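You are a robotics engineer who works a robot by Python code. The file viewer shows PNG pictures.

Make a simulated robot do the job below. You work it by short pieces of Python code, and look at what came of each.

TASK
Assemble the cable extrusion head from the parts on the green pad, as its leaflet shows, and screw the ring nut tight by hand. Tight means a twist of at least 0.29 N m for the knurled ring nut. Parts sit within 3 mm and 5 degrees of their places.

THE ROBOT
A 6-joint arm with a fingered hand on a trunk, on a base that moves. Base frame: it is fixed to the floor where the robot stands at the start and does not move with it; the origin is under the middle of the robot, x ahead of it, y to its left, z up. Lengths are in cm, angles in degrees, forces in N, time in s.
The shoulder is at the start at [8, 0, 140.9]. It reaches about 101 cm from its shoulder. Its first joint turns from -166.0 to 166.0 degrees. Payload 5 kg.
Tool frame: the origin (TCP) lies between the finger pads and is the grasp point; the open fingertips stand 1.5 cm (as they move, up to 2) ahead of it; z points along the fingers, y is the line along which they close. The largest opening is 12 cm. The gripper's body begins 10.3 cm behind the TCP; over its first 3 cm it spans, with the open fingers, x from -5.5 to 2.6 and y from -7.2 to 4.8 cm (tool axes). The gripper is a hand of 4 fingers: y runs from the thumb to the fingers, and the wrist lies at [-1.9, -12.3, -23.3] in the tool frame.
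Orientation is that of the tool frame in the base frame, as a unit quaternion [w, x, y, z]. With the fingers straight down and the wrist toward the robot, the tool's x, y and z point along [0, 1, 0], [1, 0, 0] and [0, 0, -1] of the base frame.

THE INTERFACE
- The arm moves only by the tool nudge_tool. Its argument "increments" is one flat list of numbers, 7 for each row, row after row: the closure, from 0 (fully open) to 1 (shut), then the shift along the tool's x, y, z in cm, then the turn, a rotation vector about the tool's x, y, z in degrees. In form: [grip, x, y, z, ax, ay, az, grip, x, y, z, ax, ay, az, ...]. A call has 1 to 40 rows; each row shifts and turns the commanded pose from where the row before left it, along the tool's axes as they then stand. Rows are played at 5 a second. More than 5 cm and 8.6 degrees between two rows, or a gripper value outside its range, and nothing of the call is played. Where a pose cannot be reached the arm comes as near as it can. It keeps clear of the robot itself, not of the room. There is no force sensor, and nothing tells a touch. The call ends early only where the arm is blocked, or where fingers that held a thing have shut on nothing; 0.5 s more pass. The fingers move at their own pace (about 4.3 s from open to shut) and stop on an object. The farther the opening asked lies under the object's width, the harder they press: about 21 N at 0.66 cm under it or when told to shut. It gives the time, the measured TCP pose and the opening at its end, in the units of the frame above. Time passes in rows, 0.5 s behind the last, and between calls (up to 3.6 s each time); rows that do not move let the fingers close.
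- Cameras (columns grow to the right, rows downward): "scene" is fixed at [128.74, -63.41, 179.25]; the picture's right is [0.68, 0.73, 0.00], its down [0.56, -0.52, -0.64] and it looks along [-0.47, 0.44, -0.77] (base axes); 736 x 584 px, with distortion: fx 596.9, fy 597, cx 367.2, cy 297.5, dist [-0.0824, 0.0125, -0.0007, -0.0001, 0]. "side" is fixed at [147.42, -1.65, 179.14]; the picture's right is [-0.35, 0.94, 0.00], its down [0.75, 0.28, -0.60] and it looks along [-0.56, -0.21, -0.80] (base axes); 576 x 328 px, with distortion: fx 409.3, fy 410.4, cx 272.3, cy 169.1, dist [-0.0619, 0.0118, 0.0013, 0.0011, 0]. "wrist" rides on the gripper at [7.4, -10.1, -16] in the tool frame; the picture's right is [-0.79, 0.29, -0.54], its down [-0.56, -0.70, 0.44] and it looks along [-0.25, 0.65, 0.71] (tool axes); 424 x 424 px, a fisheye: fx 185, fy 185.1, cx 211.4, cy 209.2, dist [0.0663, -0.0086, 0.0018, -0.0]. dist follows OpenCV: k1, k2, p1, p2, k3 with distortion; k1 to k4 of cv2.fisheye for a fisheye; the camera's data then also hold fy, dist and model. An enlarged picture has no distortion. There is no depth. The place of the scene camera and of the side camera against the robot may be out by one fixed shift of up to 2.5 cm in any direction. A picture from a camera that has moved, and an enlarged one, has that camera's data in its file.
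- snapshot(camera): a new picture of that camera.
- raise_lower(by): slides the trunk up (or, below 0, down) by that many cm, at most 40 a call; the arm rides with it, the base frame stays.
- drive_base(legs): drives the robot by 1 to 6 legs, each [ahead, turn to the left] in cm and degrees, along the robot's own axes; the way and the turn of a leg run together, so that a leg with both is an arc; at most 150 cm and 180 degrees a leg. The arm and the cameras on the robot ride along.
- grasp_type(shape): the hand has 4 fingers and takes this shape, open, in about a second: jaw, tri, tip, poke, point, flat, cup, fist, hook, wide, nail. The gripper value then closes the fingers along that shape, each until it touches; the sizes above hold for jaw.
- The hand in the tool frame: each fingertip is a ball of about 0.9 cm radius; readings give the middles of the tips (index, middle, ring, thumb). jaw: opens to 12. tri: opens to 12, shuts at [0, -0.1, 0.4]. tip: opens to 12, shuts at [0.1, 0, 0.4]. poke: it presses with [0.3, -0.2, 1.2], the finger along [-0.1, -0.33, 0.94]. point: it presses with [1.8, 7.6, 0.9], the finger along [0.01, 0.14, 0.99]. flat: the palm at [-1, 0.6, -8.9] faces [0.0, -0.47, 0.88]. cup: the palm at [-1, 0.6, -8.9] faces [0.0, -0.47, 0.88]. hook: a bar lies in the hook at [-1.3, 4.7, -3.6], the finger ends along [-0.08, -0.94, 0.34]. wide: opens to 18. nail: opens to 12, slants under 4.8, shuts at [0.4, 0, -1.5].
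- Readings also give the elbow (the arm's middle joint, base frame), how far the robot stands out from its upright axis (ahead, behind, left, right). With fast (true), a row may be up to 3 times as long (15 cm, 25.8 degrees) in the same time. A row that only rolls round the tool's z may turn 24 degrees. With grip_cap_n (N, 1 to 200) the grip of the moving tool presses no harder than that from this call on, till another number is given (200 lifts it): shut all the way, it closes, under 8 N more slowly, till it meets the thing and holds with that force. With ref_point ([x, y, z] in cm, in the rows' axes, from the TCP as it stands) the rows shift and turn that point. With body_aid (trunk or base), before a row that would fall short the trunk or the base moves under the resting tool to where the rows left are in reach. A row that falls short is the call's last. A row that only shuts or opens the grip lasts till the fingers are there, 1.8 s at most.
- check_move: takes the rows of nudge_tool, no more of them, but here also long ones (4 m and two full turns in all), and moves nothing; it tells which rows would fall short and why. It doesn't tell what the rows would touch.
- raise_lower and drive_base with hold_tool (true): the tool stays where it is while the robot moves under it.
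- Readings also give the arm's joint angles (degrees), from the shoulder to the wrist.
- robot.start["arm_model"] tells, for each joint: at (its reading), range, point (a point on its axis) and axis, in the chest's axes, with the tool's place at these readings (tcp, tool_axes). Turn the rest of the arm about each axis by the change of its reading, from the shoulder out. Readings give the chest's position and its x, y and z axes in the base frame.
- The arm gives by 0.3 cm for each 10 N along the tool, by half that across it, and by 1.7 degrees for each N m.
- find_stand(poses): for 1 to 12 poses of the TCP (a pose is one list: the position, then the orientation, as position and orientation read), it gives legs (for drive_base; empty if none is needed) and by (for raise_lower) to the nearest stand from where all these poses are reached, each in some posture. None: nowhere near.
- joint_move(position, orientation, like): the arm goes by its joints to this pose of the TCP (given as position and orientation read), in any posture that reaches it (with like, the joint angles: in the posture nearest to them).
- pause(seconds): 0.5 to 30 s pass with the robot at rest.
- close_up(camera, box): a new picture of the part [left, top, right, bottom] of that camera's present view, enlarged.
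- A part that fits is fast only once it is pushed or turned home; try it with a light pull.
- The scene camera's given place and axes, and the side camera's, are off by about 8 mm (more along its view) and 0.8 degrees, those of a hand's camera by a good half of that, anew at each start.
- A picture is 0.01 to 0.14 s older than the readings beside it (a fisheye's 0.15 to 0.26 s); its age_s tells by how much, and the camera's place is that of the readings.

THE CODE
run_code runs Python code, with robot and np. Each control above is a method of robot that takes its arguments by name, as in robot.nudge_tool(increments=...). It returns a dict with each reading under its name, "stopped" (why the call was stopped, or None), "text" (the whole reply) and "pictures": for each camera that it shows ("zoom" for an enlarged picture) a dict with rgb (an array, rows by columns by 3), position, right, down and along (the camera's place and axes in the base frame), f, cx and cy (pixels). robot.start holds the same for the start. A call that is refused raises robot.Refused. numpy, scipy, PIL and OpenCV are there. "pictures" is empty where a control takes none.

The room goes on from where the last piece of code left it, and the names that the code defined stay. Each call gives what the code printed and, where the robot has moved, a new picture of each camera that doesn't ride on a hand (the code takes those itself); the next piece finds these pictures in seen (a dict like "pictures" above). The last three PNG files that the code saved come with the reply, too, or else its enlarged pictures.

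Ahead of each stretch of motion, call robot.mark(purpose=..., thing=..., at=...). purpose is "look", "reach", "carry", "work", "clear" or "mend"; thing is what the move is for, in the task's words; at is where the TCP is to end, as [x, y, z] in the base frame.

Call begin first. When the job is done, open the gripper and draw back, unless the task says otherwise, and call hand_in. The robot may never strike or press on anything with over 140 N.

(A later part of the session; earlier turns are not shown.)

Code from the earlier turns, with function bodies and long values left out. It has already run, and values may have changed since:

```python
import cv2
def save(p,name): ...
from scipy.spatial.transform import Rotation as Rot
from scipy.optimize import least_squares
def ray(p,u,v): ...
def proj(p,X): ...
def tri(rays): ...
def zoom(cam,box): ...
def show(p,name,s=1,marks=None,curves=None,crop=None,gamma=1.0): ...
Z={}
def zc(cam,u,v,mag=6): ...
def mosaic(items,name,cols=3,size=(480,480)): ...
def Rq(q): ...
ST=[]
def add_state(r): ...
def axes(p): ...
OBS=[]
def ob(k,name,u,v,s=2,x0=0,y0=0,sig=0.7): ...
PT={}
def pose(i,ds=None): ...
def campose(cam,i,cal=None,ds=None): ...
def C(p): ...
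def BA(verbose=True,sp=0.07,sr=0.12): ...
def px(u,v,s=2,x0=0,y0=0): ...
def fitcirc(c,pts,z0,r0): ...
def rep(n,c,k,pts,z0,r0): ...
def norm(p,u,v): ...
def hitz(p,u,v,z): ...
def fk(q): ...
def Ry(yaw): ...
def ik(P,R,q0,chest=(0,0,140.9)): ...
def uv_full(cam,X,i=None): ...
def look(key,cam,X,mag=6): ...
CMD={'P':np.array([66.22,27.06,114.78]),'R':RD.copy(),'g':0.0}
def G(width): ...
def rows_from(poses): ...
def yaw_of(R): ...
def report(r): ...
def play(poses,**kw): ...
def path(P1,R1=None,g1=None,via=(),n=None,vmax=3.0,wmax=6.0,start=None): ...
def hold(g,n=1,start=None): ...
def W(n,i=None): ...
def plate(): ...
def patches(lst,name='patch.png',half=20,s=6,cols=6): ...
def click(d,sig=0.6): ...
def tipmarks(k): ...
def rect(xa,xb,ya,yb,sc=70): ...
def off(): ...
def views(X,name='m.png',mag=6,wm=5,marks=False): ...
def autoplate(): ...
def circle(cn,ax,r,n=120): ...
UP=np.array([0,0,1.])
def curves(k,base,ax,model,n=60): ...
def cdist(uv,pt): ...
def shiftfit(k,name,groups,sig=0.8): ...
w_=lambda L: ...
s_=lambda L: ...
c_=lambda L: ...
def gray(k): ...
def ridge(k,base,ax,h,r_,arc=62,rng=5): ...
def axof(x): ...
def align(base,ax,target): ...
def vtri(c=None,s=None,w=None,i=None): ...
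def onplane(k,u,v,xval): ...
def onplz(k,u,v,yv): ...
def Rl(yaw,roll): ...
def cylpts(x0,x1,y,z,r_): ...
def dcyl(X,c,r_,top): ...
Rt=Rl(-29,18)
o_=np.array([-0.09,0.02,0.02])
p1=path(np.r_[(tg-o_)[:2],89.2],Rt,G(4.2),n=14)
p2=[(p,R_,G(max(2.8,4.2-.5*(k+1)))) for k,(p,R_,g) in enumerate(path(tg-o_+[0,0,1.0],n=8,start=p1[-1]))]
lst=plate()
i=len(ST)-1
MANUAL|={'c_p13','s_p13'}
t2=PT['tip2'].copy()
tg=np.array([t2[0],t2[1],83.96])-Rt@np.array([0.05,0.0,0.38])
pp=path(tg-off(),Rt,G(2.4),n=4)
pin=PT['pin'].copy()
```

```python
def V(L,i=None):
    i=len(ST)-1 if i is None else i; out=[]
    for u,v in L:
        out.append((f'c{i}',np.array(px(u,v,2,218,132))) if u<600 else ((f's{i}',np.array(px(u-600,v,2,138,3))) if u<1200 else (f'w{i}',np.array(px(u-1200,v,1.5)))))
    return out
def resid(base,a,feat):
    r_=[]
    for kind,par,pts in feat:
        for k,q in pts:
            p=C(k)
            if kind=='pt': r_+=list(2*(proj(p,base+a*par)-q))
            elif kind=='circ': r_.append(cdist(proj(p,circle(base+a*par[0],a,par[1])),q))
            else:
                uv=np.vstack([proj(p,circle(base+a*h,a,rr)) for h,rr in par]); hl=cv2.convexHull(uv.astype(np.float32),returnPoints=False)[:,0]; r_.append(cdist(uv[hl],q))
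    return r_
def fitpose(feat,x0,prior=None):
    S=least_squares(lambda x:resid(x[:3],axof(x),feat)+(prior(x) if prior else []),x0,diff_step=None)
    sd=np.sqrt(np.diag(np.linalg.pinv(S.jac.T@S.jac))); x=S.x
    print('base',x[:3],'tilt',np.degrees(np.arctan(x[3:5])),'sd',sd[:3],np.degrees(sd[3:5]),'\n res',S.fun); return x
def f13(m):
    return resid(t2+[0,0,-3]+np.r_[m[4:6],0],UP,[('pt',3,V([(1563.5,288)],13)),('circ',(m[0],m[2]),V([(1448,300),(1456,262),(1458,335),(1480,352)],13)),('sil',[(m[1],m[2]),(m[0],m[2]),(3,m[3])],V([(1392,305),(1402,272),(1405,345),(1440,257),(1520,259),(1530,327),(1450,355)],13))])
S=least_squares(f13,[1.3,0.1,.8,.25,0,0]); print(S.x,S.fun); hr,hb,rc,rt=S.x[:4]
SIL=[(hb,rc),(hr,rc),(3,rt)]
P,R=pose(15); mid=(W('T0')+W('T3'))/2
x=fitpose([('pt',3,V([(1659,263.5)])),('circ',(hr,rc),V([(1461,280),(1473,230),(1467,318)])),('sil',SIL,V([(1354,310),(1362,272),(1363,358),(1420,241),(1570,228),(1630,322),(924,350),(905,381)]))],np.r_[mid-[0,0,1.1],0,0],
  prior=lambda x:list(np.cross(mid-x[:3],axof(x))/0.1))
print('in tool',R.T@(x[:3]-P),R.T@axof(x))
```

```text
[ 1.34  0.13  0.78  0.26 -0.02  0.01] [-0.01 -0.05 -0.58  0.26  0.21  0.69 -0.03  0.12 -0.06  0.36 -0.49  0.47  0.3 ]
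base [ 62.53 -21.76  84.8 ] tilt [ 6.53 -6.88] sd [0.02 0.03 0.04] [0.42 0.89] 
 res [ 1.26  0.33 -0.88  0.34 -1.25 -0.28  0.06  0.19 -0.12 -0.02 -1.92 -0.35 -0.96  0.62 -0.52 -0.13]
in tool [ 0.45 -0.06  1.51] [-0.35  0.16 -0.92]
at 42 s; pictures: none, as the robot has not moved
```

```python
bt,at=R.T@(x[:3]-P),R.T@axof(x)
def upright(Rh,at):
    a=Rh@at; v=np.cross(a,UP); return Rot.from_rotvec(v/np.linalg.norm(v)*np.arcsin(np.linalg.norm(v))).as_matrix()@Rh
Rp=upright(Rl(25,18),at); pin=PT['pin'].copy()
hov=pin+[0,0,0.7]-Rp@bt-np.array([-0.08,0,0.05])
pp=path(hov,Rp,via=[CMD['P']+[0,0,13],hov+[-4,-3,5]],vmax=2.4)
print(np.array([np.r_[p[0],yaw_of(p[1])] for p in pp])); print(robot.check_move(increments=rows_from(pp))['text'])
r=play(pp)
lst=plate(); views(pin+[0,0,1.2],wm=8); i=len(ST)-1
patches(lst+[(f'w{i}','pin'),(f's{i}','pin'),(f'c{i}','pin')])
```

```text
[[ 62.67 -21.65  86.65 -28.53]
 [ 62.69 -21.63  87.35 -27.2 ]
 [ 62.77 -21.57  88.45 -25.12]
 [ 62.99 -21.4   89.87 -22.39]
 [ 63.43 -21.06  91.51 -19.13]
 [ 64.16 -20.5   93.23 -15.43]
 [ 65.25 -19.66  94.86 -11.41]
 [ 66.65 -18.58  96.23  -7.16]
 [ 68.29 -17.32  97.24  -2.81]
 [ 70.04 -15.97  97.86   1.55]
 [ 71.81 -14.62  98.11   5.81]
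 [ 73.5  -13.32  98.04   9.85]
 [ 75.03 -12.15  97.7   13.58]
 [ 76.34 -11.16  97.17  16.88]
 [ 77.37 -10.37  96.54  19.64]
 [ 78.11  -9.82  95.93  21.75]
 [ 78.54  -9.49  95.48  23.1 ]
 [ 78.68  -9.38  95.31  23.58]]
every row is in reach
fingertips at the last pose, as now bent (base frame): [[80.1, -8.7, 95.1], [76.8, -8.7, 101.9], [77.0, -10.5, 103.5], [77.4, -10.1, 94.9]]
state 16 t 46.1 stop None P [78.44 -9.57 95.36] dP [-0.24 -0.19  0.05] dR [-0.13 -0.07 -0.12] yaw 23.46 w 1.1
   tips [[0.18, 1.63, 0.46], [-1.12, -0.29, -6.69], [-3.25, -0.68, -7.64], [0.03, -1.36, 0.33]] q [10.8, 26.4, 0.0, 86.3, 11.9, -64.1, -41.9] chest [0.05, 0.01, 140.9]
at 46 s; pictures: scene, side, m.png, patch.png
```

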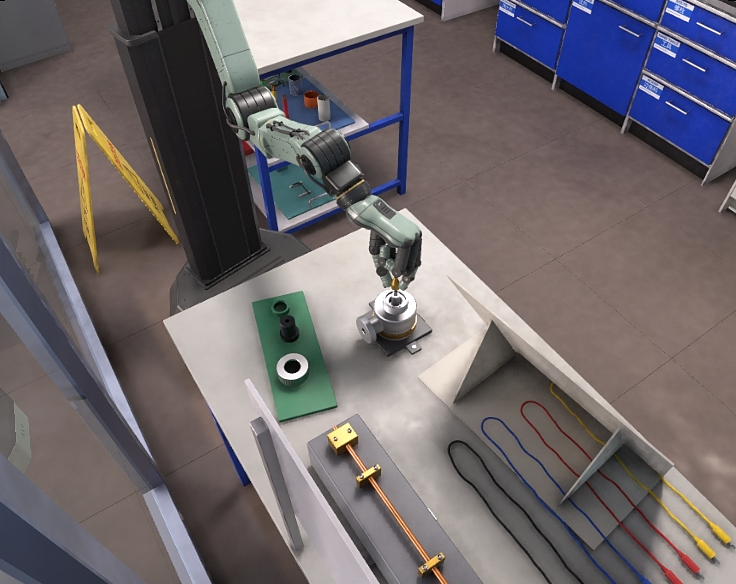

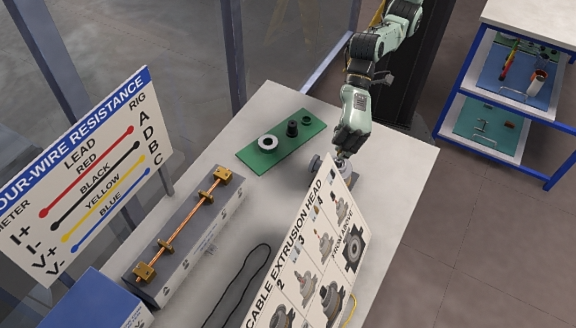

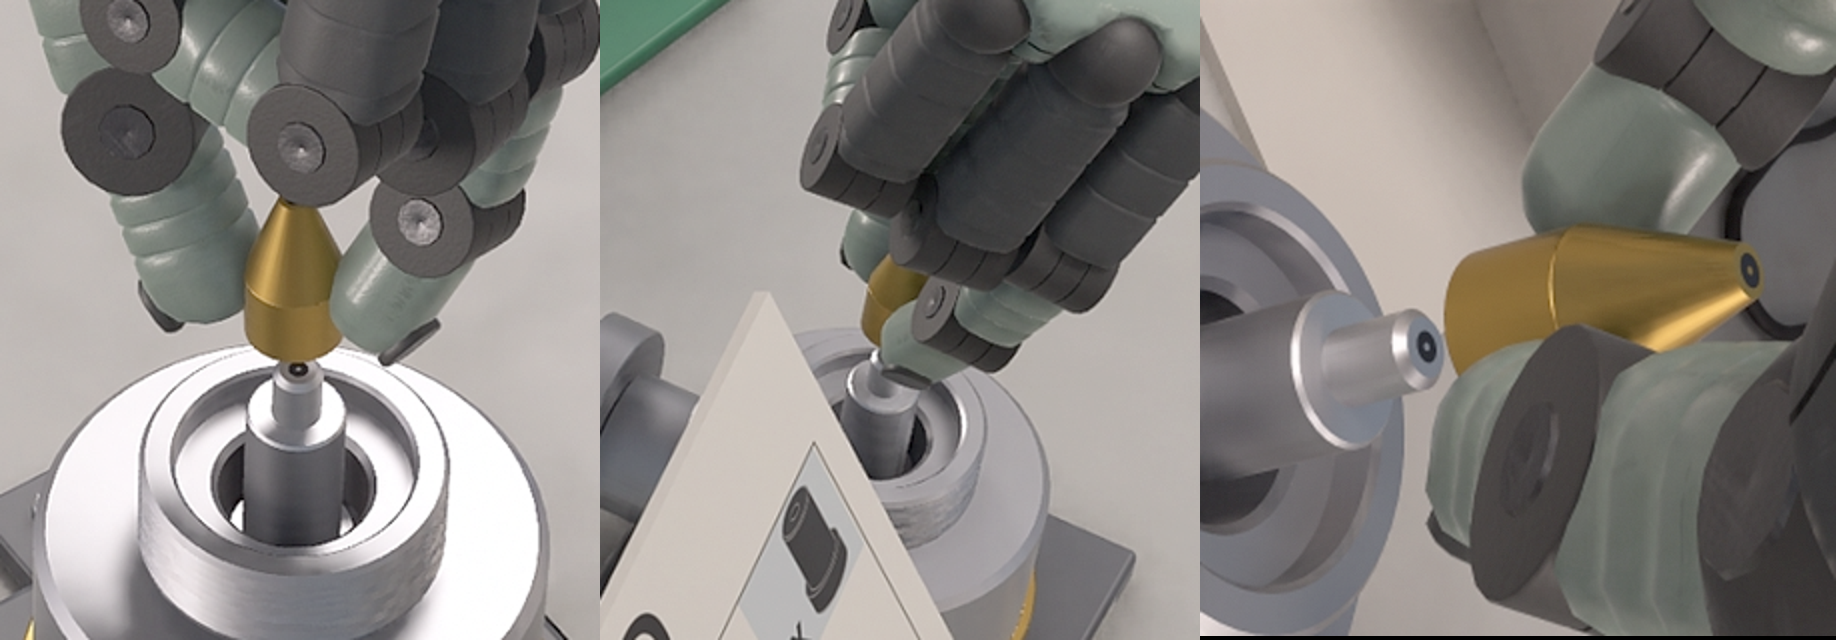

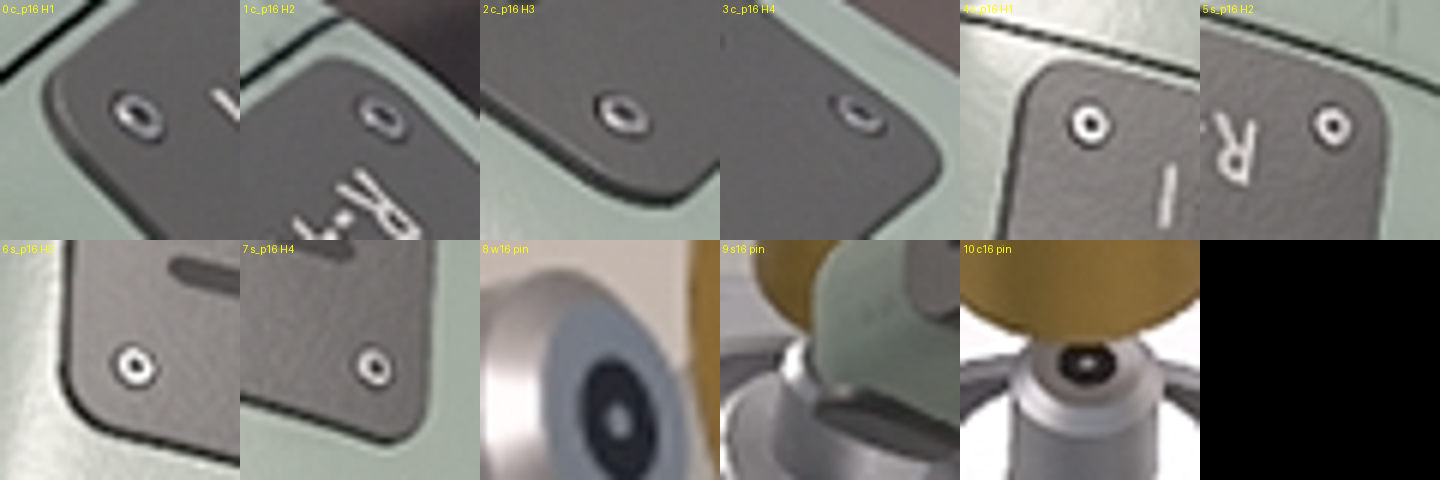

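```python
click({0:(138,114),1:(383,115),2:(623,112),3:(860,112),4:(1091,124),5:(1333,126),6:(136,366),7:(375,367),8:(619,420),10:(1087,363)}); MANUAL|={'c_p16','s_p16'}
BA(False); pin=PT['pin'].copy(); print(pin,off())
def pinshift(k,name,src=None):
    o=[o for o in OBS if o[0]==(src or k) and o[1]==name][-1]; return np.array(o[2:4])-proj(C(o[0]),PT[name])
SH={'c':pinshift('c16','pin'),'w':pinshift('w16','pin'),'s':pinshift('s10p','pin')}; print(SH)
def VS(L): return [(k,q-SH[k[0]]) for k,q in V(L)]
x=fitpose([('pt',3,VS([(1750,271)])),('circ',(hr,rc),VS([(1552,280),(1565,234),(1556,322),(291,308),(262,299),(320,299)])),
 ('sil',SIL,VS([(1444,315),(1453,273),(1452,362),(1510,243),(1660,233),(1720,327),(244.5,300),(245,322),(292,361),(264,352),(322,351),(260,238),(322,232),(864,305),(868,341)]))],np.r_[pin+[0,0,.7],0,0])
print(x[:3]-pin)
def overlay(x,model,name='m.png'):
    i=len(ST)-1; its=[]
    for k,s in((f'c{i}',5),(f's{i}',5),(f'w{i}',1.5)):
        cs=[c_+SH[k[0]] for c_ in curves(k,x[:3],axof(x),model,150)]; m=np.vstack(cs).mean(0); h=320/s
        its.append(show(Z[k],'tmp.jpg',s,gamma=.7,curves=cs,crop=None if k[0]=='w' else (m[0]-h,m[1]-h,m[0]+h,m[1]+h)))
    mosaic(its,name,3,(640,640))
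overlay(x,SIL)
```

```text
cost 48.5 n 332
  res ('s6', 'bore') [-0.89  2.47]
[78.83 -9.45 93.11] [-0.21 -0.09  0.08]
{'c': array([0.19, 0.08]), 'w': array([0.13, 0.16]), 's': array([-0.05,  0.27])}
base [78.67 -9.43 93.92] tilt [-1.81 -0.46] sd [0.02 0.01 0.01] [0.56 0.32] 
 res [ 1.06  0.37 -1.64 -0.24 -1.26 -0.21 -0.55 -1.67 -0.53 -0.24 -0.72 -0.32  0.07 -0.72  0.39  0.55 -0.4   0.45  1.05  1.53  2.37 -0.74 -1.58]
[-0.16  0.02  0.81]
at 46 s; pictures: m.png
```

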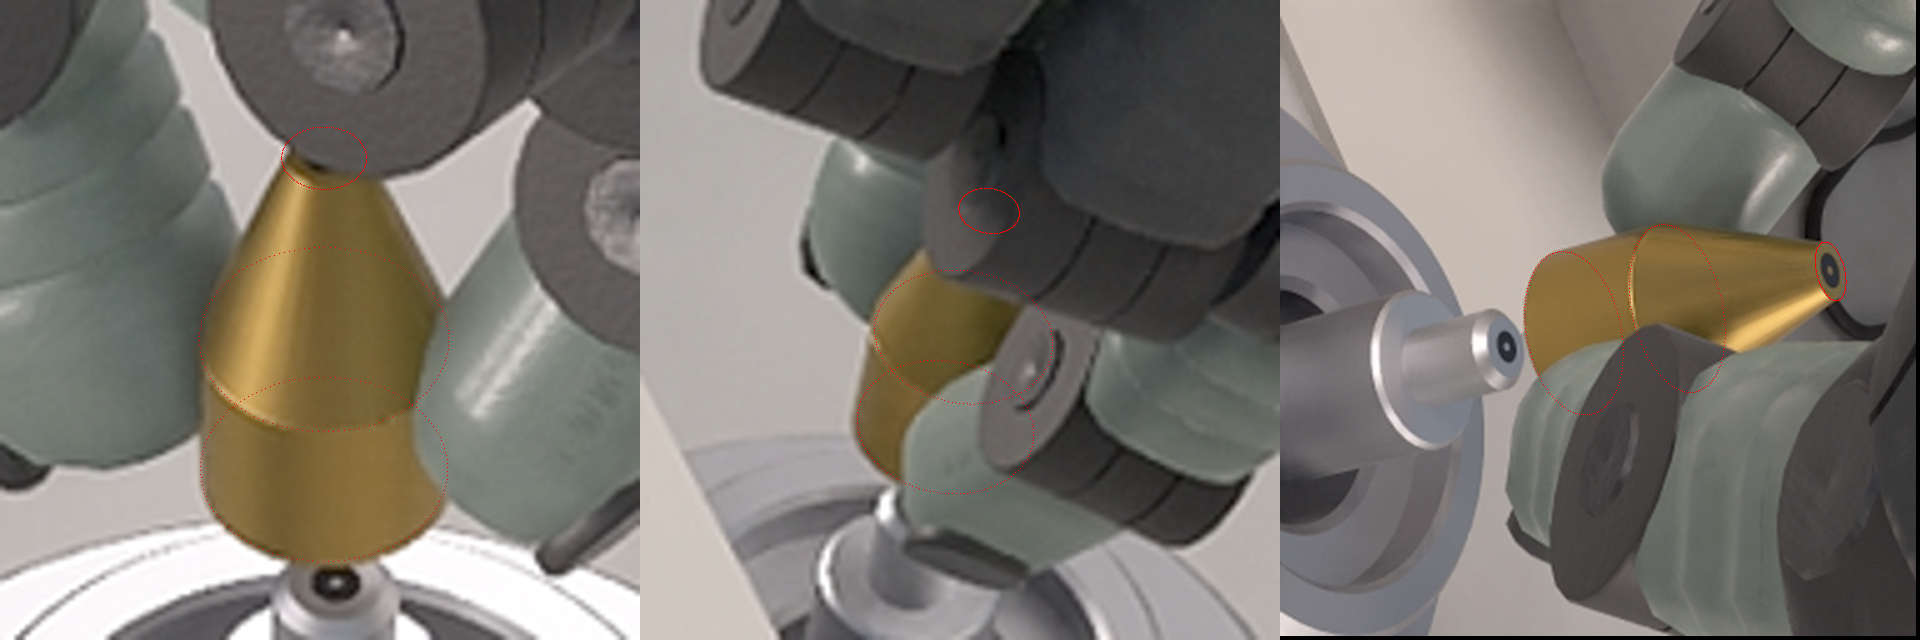

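```python
Pn,Rn=align(x[:3],axof(x),pin+[0,0,0.0])
r=play(path(Pn,Rn,via=[Pn+[0,0,.5]],n=5))
autoplate(); BA(False); print(off()); views(pin+[0,0,0.6],wm=8)
```

```text
state 17 t 47.4 stop None P [78.75 -9.45 94.44] dP [-0.13 -0.05 -0.06] dR [ 0.19 -0.12  0.  ] yaw 23.85 w 1.1
   tips [[0.18, 1.63, 0.46], [-1.12, -0.29, -6.69], [-3.25, -0.68, -7.64], [0.03, -1.36, 0.33]] q [10.5, 27.6, 0.0, 83.6, 11.3, -64.2, -41.8] chest [0.07, -0.0, 140.9]
cH1:0.90(-0.1,0.8) cH2:0.86(0.6,0.6) cH3:0.79(0.2,0.7) cH4:0.90(0.8,0.4) sH1:0.86(-0.7,-1.1) sH2:0.82(-0.8,-0.4) sH3:0.82(-0.9,-0.6) sH4:0.89(-0.8,-0.2)
cost 50.2 n 348
  res ('s6', 'bore') [-0.89  2.45]
[-0.11 -0.08 -0.03]
at 47 s; pictures: scene, side, m.png
```

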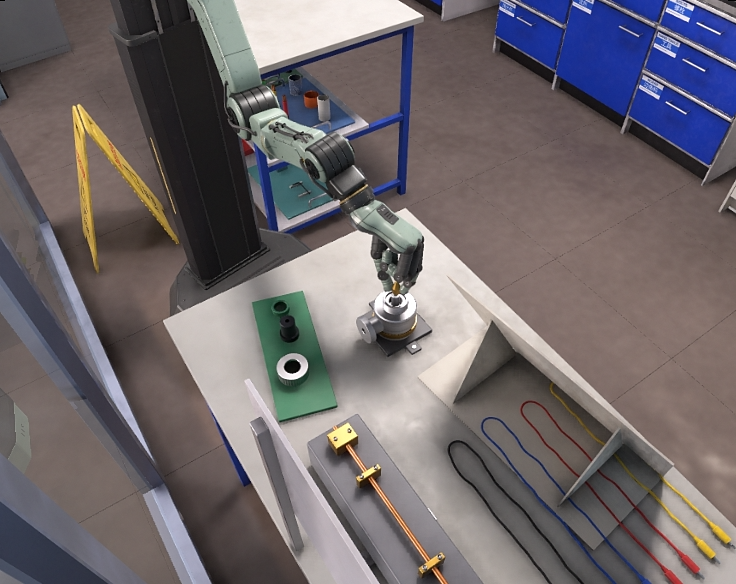

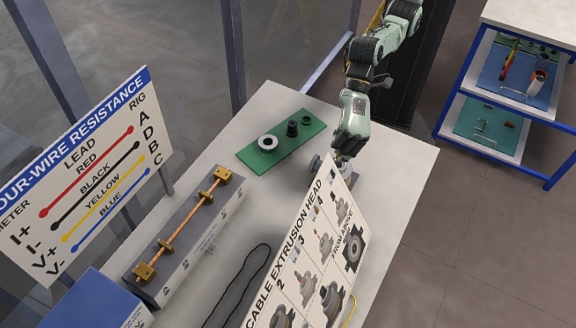

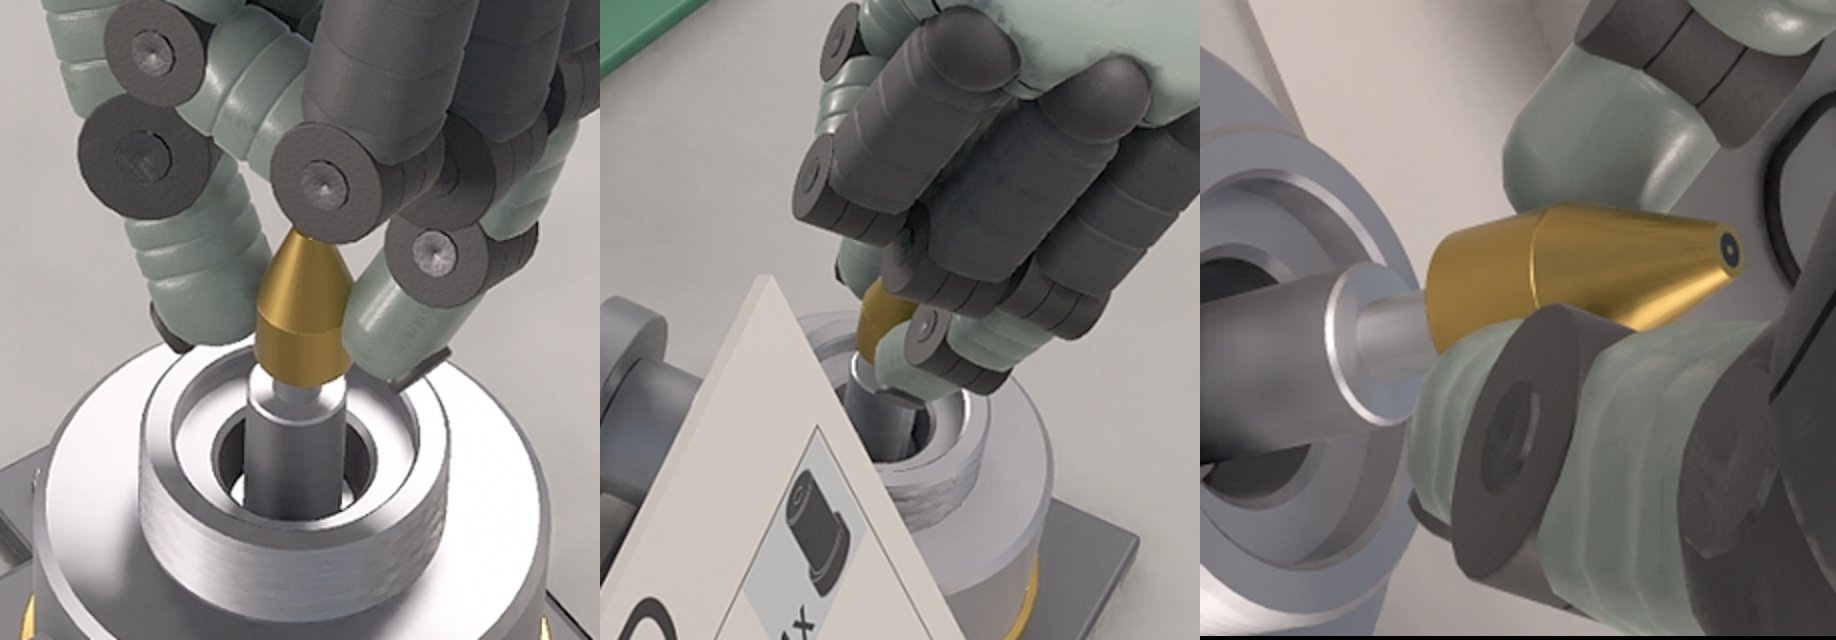

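```python
SH={c_:np.zeros(2) for c_ in 'csw'}
x=fitpose([('pt',3,VS([(1730.5,250)])),('circ',(hr,rc),VS([(1532,260),(1545,213),(1536,300),(302,334),(274,325),(331,325)])),
 ('sil',SIL,VS([(1425,293),(1434,252),(1433,340),(1490,222),(1640,212),(1700,305),(255.5,325),(255.5,347),(303,387),(275,378),(333,377),(272,263),(334,257),(861,315),(862,352)]))],np.r_[pin,0,0])
print(x[:3]-pin)
y=fitpose([('circ',(-1.12,.8),VS([(1324,330),(1360,264),(1380,425),(296,426),(247,392),(345,390)])),('sil',[(-1.12,.8),(-4,.8)],VS([(246.5,450),(345,450),(1260,291),(1290,448),(845,400)])),('sil',[(0,.4),(-1,.4)],VS([(1405,296),(1405,375)]))],np.r_[pin,0,0],prior=lambda x:list(x[3:5]/.005))
print(y[:3]-pin)
```

```text
base [78.94 -9.44 92.99] tilt [ 0.11 -0.27] sd [0.02 0.01 0.01] [0.56 0.32] 
 res [ 0.58  0.35 -1.22  0.13 -0.97 -0.13 -0.01 -2.18 -0.39 -0.13 -0.37 -0.61 -0.05 -0.16  0.06  0.39 -1.35 -0.58  0.26  0.67  2.85 -0.5   0.37]
[ 0.11  0.01 -0.12]
base [78.82 -9.46 93.09] tilt [-0.11  0.06] sd [0.02 0.01 0.02] [0.27 0.24] 
 res [ 0.57 -1.26 -0.05 -1.26 -0.93 -0.3   1.8  -1.16  1.36 -0.3   0.61  1.96  2.78 -0.39  0.23]
[-0.01 -0.01 -0.02]
at 47 s; pictures: none, as the robot has not moved
```

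```python
P_,R_=CMD['P'].copy(),CMD['R'].copy()
r=play([(P_+[dx,-0.015,-dz],R_,1.0) for dx,dz in [(-.08,0.02),(-.12,.1),(-.12,.25),(-.12,.45),(-.12,.65),(-.12,.85),(-.12,1.0),(-.12,1.08)]])
autoplate(); BA(False); print(off()); views(pin+[0,0,0.3],wm=8)
```

```text
state 18 t 49.1 stop None P [78.58 -9.33 93.57] dP [-0.18  0.08  0.15] dR [ 0.03 -0.16 -0.01] yaw 23.85 w 1.1
   tips [[0.18, 1.63, 0.46], [-1.12, -0.29, -6.69], [-3.25, -0.68, -7.64], [0.03, -1.36, 0.33]] q [10.4, 27.1, 0.0, 82.9, 11.3, -63.0, -42.0] chest [0.04, 0.01, 140.9]
cH1:0.87(-0.2,3.2) cH2:0.87(0.2,2.8) cH3:0.80(0.6,2.8) cH4:0.95(1.2,3.2) sH1:0.84(-2.8,0.7) sH2:0.90(-3.2,1.2) sH3:0.89(-3.1,0.8) sH4:0.82(-3.3,0.7)
cost 52.6 n 364
  res ('s6', 'bore') [-0.93  2.46]
[-0.1   0.01  0.16]
at 49 s; pictures: scene, side, m.png
```

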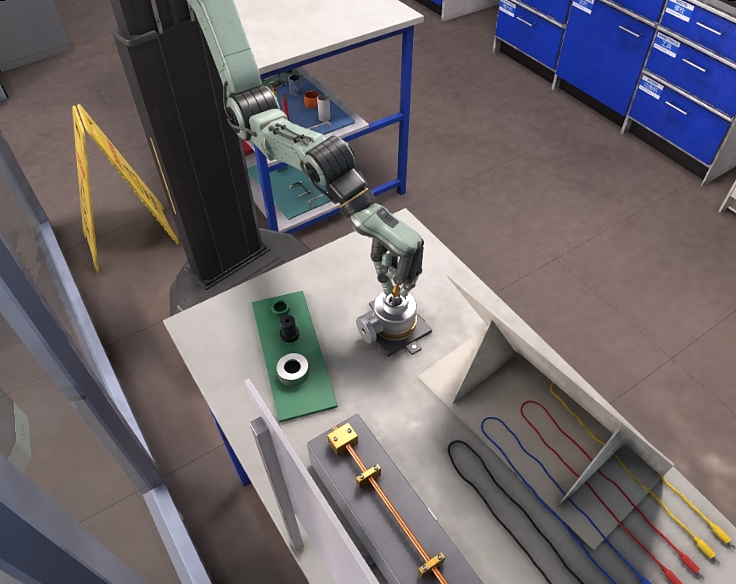

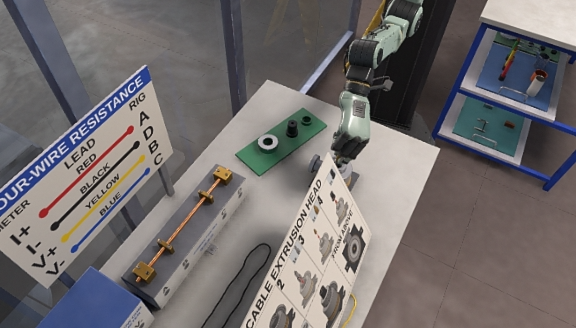

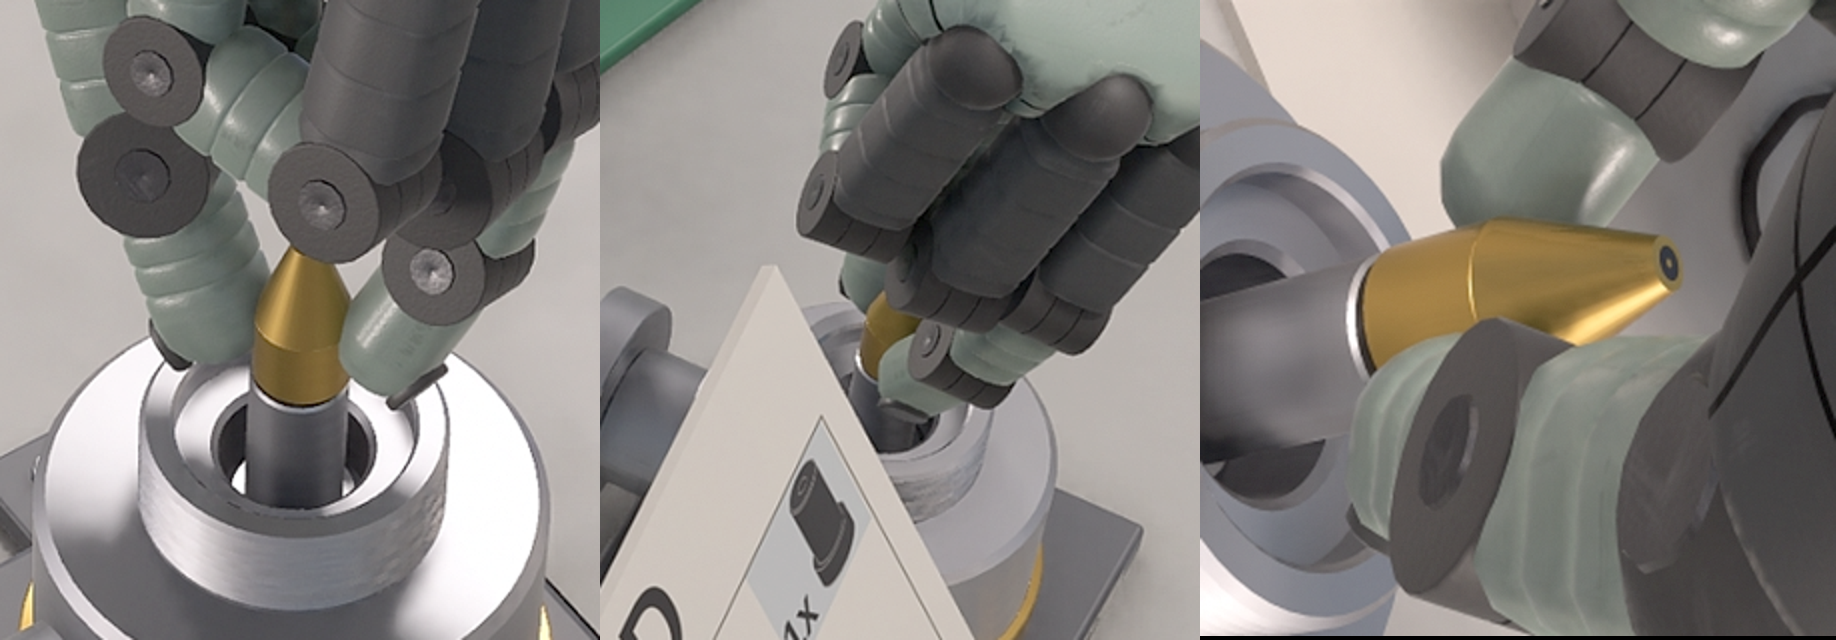

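```python
x=fitpose([('pt',3,VS([(1669,263)])),('circ',(hr,rc),VS([(1470,272),(1483,226),(1474,312),(300,352),(272,343),(329,343)])),
 ('sil',SIL,VS([(1363,305),(1372,266),(1371,352),(1430,235),(1580,224),(1640,318),(253.5,345),(253.5,365),(300,403),(270,282),(332,277),(862,330)]))],np.r_[pin-[0,0,1],0,0])
print(x[:3]-pin)
y=fitpose([('circ',(-1.12,.8),VS([(1345,318),(1356,274),(1355,365),(298,414)])),('sil',[(-1.12,.8),(-4,.8)],VS([(248.5,450),(347,450),(1280,284),(1310,440),(847,400)]))],np.r_[pin,0,0],prior=lambda x:list(x[3:5]/.005))
print(y[:3]-pin)
look('t1','wrist',pin-[0,0,1],18); mosaic([show(Z['t1'],'tmp.jpg',1.5,gamma=.6),show(Z['c18'],'tmp.jpg',6,gamma=.7,crop=(315,270,421,376))],'m.png',2,(636,636))
```

```text
base [78.84 -9.37 92.11] tilt [-0.27 -0.07] sd [0.02 0.01 0.01] [0.57 0.32] 
 res [ 0.64  0.27 -1.06  0.17 -1.   -0.12 -0.24 -1.89 -0.7  -0.02 -0.49  0.   -0.55 -0.68  0.37  0.64 -0.46  1.19  2.61 -0.89]
[ 0.02  0.08 -1.  ]
base [78.85 -9.45 93.12] tilt [-0.14  0.04] sd [0.02 0.01 0.02] [0.27 0.27] 
 res [ 0.86 -0.18 -0.33 -1.05  1.82 -1.22  2.78  0.94  0.9  -0.48  0.15]
[0.02 0.   0.01]
at 49 s; pictures: m.png
```

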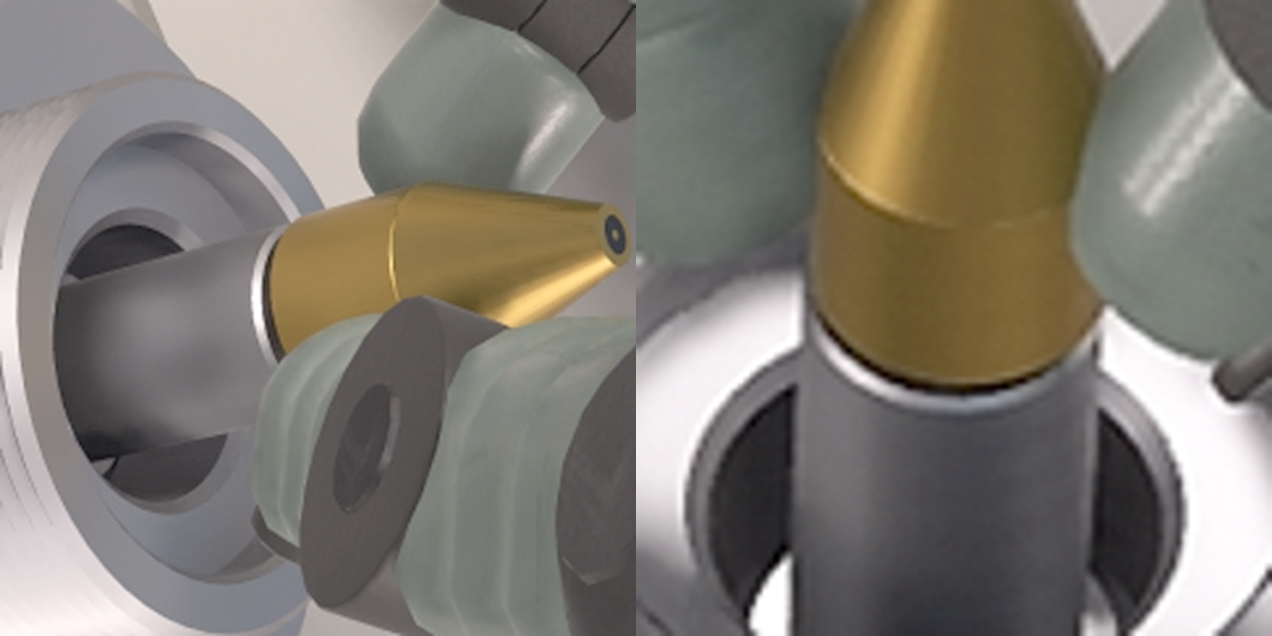

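```python
robot.mark(purpose='clear',thing='brass tip',at=[78.7,-9.4,98.0])
P_,R_=CMD['P'].copy(),CMD['R'].copy()
r=play([(P_+[0,-0.04,z],R_,G(wd)) for z,wd in [(0.1,3),(0.16,3),(0.2,3),(0.25,3.2),(0.4,3.6),(0.9,4),(1.8,4.5),(3.0,5),(4.2,5.5)]])
d=PT['dietop'].copy(); Rd=Ry(20)
tg=np.array([d[0],d[1],86.95])-Rd@np.array([-0.03,0.2,0])
robot.mark(purpose='reach',thing='black die',at=[float(v) for v in tg])
o_=np.array([-0.08,0,0.05])
r=play(path(tg-o_+[0,0,5],Rd,G(10),via=[CMD['P']+[-3,-4,3],tg+[1,1,11]]))
r=robot.grasp_type(shape='tri'); CMD['g']=0.; add_state(r); report(r)
lst=plate(); views(d,mag=5,wm=5); i=len(ST)-1
look('cb','scene',pin); look('sb','side',pin); look('wb','wrist',pin,7)
mosaic([show(Z['cb'],'tmp.jpg',2,crop=(218,132,518,452),gamma=.7),show(Z['sb'],'tmp.jpg',2,crop=(138,3,438,323),gamma=.7),show(Z['wb'],'tmp.jpg',1.5,gamma=.7)],'m2.png',3,(600,640))
patches(lst+[(f'w{i}','dietop'),(f's{i}','dietop'),(f'c{i}','dietop')])
```

```text
state 19 t 51.8 stop None P [78.83 -9.44 97.74] dP [0.07 0.01 0.12] dR [ 0.03 -0.16 -0.01] yaw 23.85 w 5.21
   tips [[0.09, 3.6, 0.5], [-1.24, -0.45, -5.59], [-3.27, -0.91, -6.66], [-0.03, -3.72, 0.32]] q [10.5, 29.0, 0.0, 86.9, 10.9, -68.8, -40.8] chest [0.04, 0.02, 140.9]
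state 20 t 54.5 stop None P [ 66.03 -26.64  92.07] dP [-0.25 -0.14  0.17] dR [-0.04 -0.25  0.04] yaw 20.04 w 10.21
   tips [[-0.06, 5.93, 0.48], [-1.24, -0.45, -5.59], [-3.27, -0.91, -6.66], [0.0, -5.98, 0.4]] q [34.7, 30.4, 0.0, 78.9, 29.6, -86.1, -50.6] chest [0.03, -0.0, 140.9]
t 55.4 stop None P [ 66.03 -26.61  92.06] dP [-0.25 -0.11  0.16] dR [-0.07 -0.09  0.04] yaw 20.04 w 11.11
   tips [[1.17, 6.89, 0.47], [-1.12, 6.13, 0.54], [-3.27, -0.91, -6.66], [0.02, -7.01, 0.18]] q [34.6, 30.3, 0.0, 79.0, 29.5, -86.2, -50.5] chest [0.04, -0.0, 140.9]
at 55 s; pictures: scene, side, m.png, m2.png, patch.png
```

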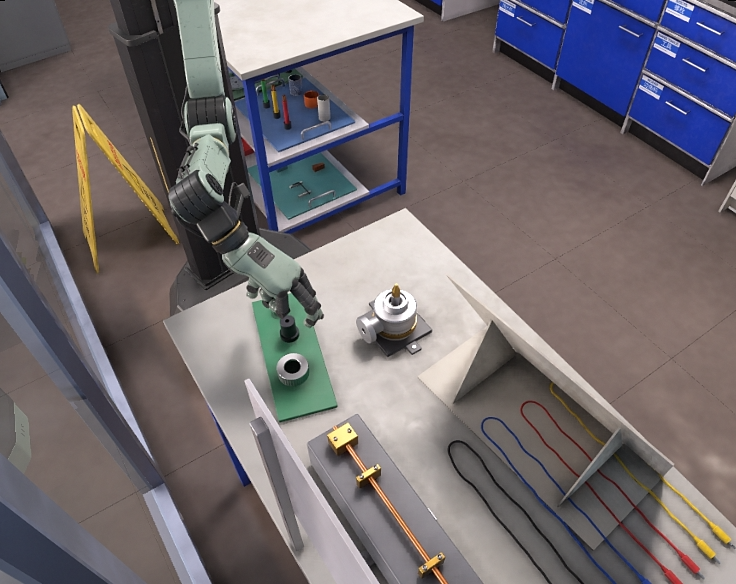

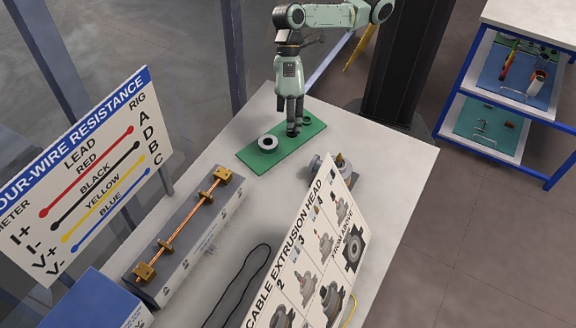

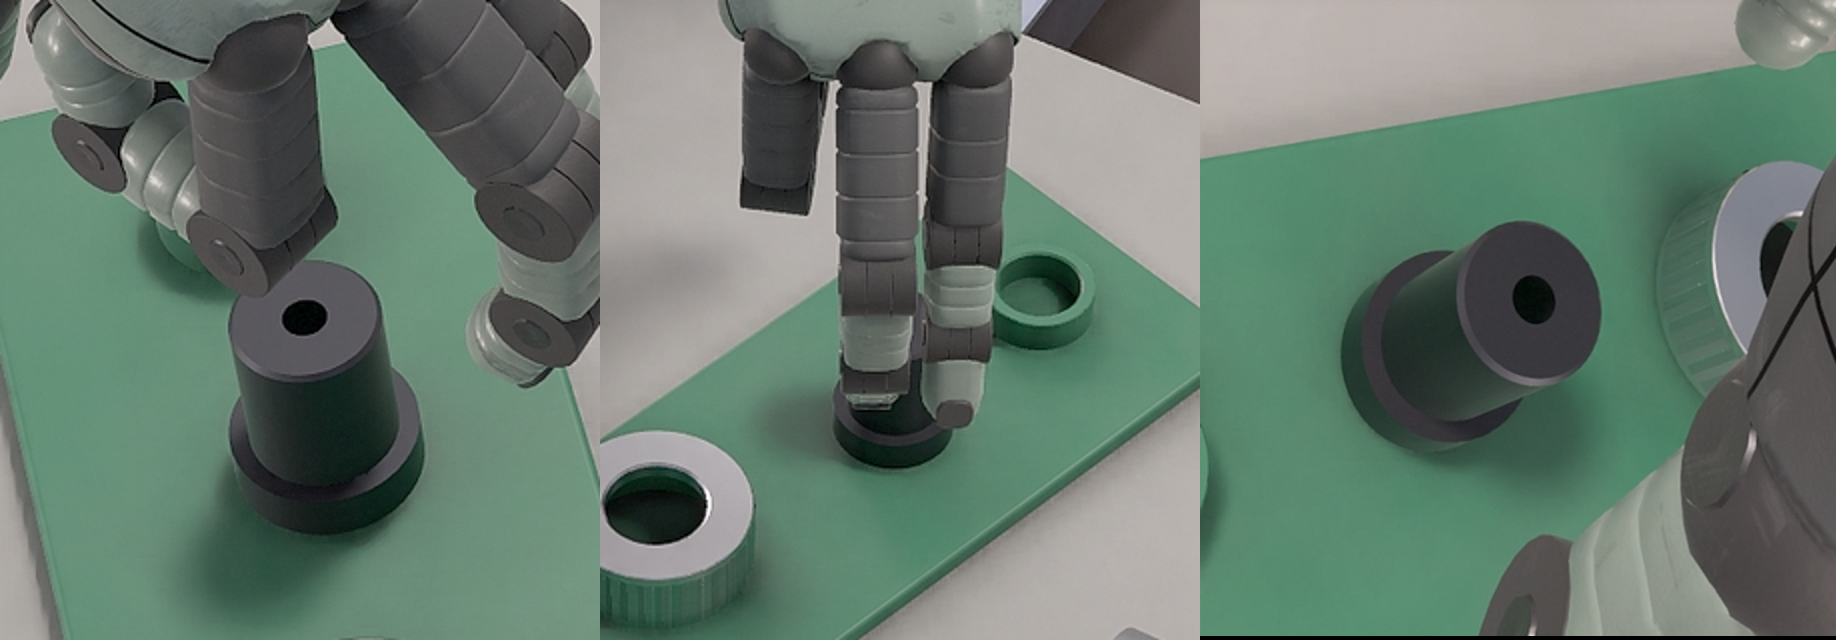

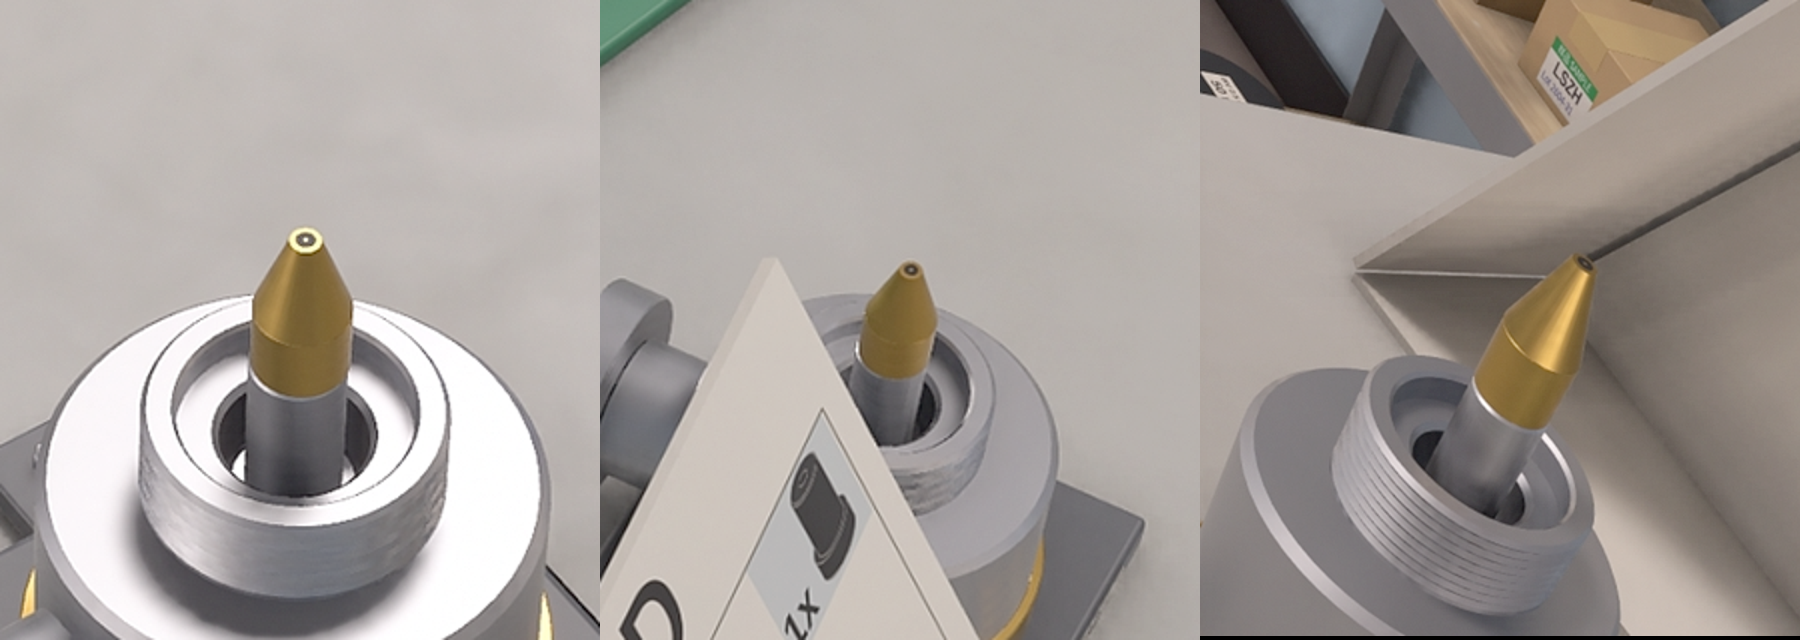

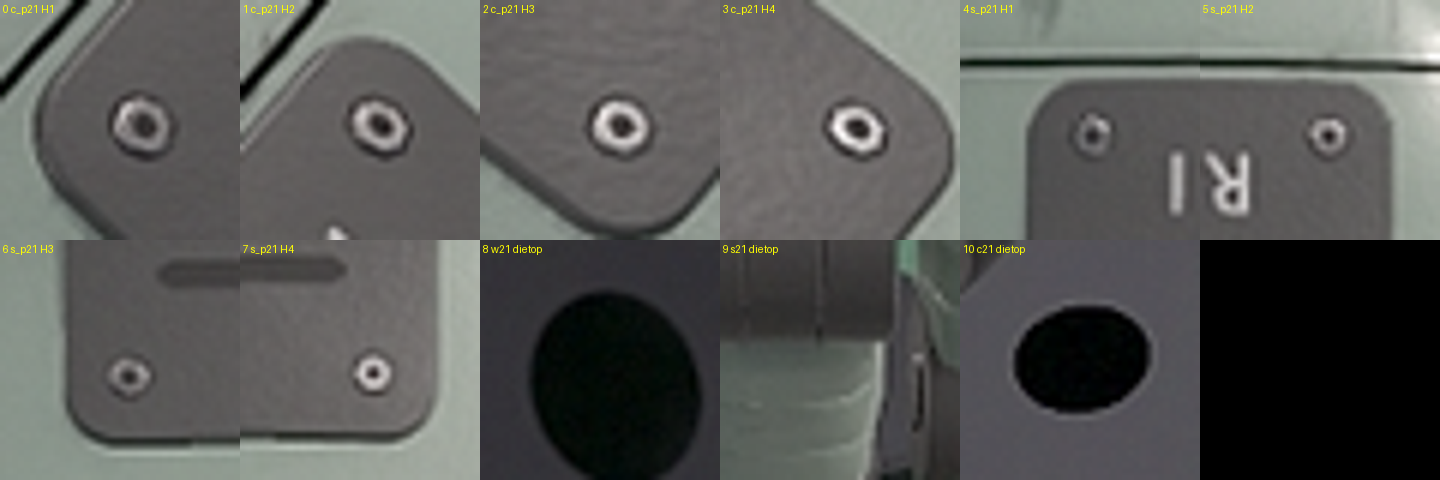

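```python
click({0:(143,126),1:(381,126),2:(621,126),3:(857,129),4:(1094,135),5:(1329,136),6:(130,376),7:(373,373),8:(616,388),10:(1083,359)}); MANUAL|={'c_p21','s_p21'}
for k in ('cb','sb','wb'): Z[k+'21']=Z[k]
ob('cb21','tip3',305.5,239.5,2,218,132); ob('sb21','tip3',911.5-600,270,2,138,3); ob('wb21','tip3',1584-1200,263.5,1.5)
BA(False); d=PT['dietop'].copy(); print(d,PT['tip3'],PT['bore'],off())
look('thr','wrist',PT['bore']+[-1.5,-1.5,-0.3],16); show(Z['thr'],'thr.png',2,gamma=.8)
tg=np.array([d[0],d[1],86.95])-Rd@np.array([-0.03,0.2,0])
o_=off()*0.7
r=play(path(tg-o_,Rd,G(4.0),n=14))
autoplate(); BA(False); print(off()); views(d-[0,0,1.5]); P,R=pose(len(ST)-1); print(R.T@(d-P))
```

```text
cost 54.9 n 387
  res ('s6', 'bore') [-0.93  2.51]
[ 66.39 -26.48  87.6 ] [78.84 -9.4  94.98] [78.78 -9.41 90.18] [-0.22 -0.03  0.1 ]
state 22 t 59.3 stop None P [ 66.27 -26.49  86.9 ] dP [-0.08  0.01  0.02] dR [-0.07 -0.09  0.04] yaw 20.04 w 3.97
   tips [[1.1, 2.92, 0.54], [-1.19, 2.97, 0.43], [-3.29, -0.89, -6.49], [0.0, -3.09, 0.41]] q [34.4, 29.3, 0.0, 72.2, 29.9, -79.3, -54.3] chest [0.03, -0.0, 140.9]
cH1:0.91(-1.1,-3.8) cH2:0.81(-0.3,-3.4) cH3:0.88(-0.6,-3.9) cH4:0.95(-1.2,-3.2) sH1:0.68(0.3,-2.3) sH2:0.88(0.2,-2.1) sH3:0.83(0.8,-1.9) sH4:0.81(0.8,-1.6)
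cost 56.4 n 401
  res ('s6', 'bore') [-0.94  2.5 ]
[-0.11  0.02  0.12]
[-0.05  0.14 -0.6 ]
at 59 s; pictures: scene, side, thr.png, m.png
```

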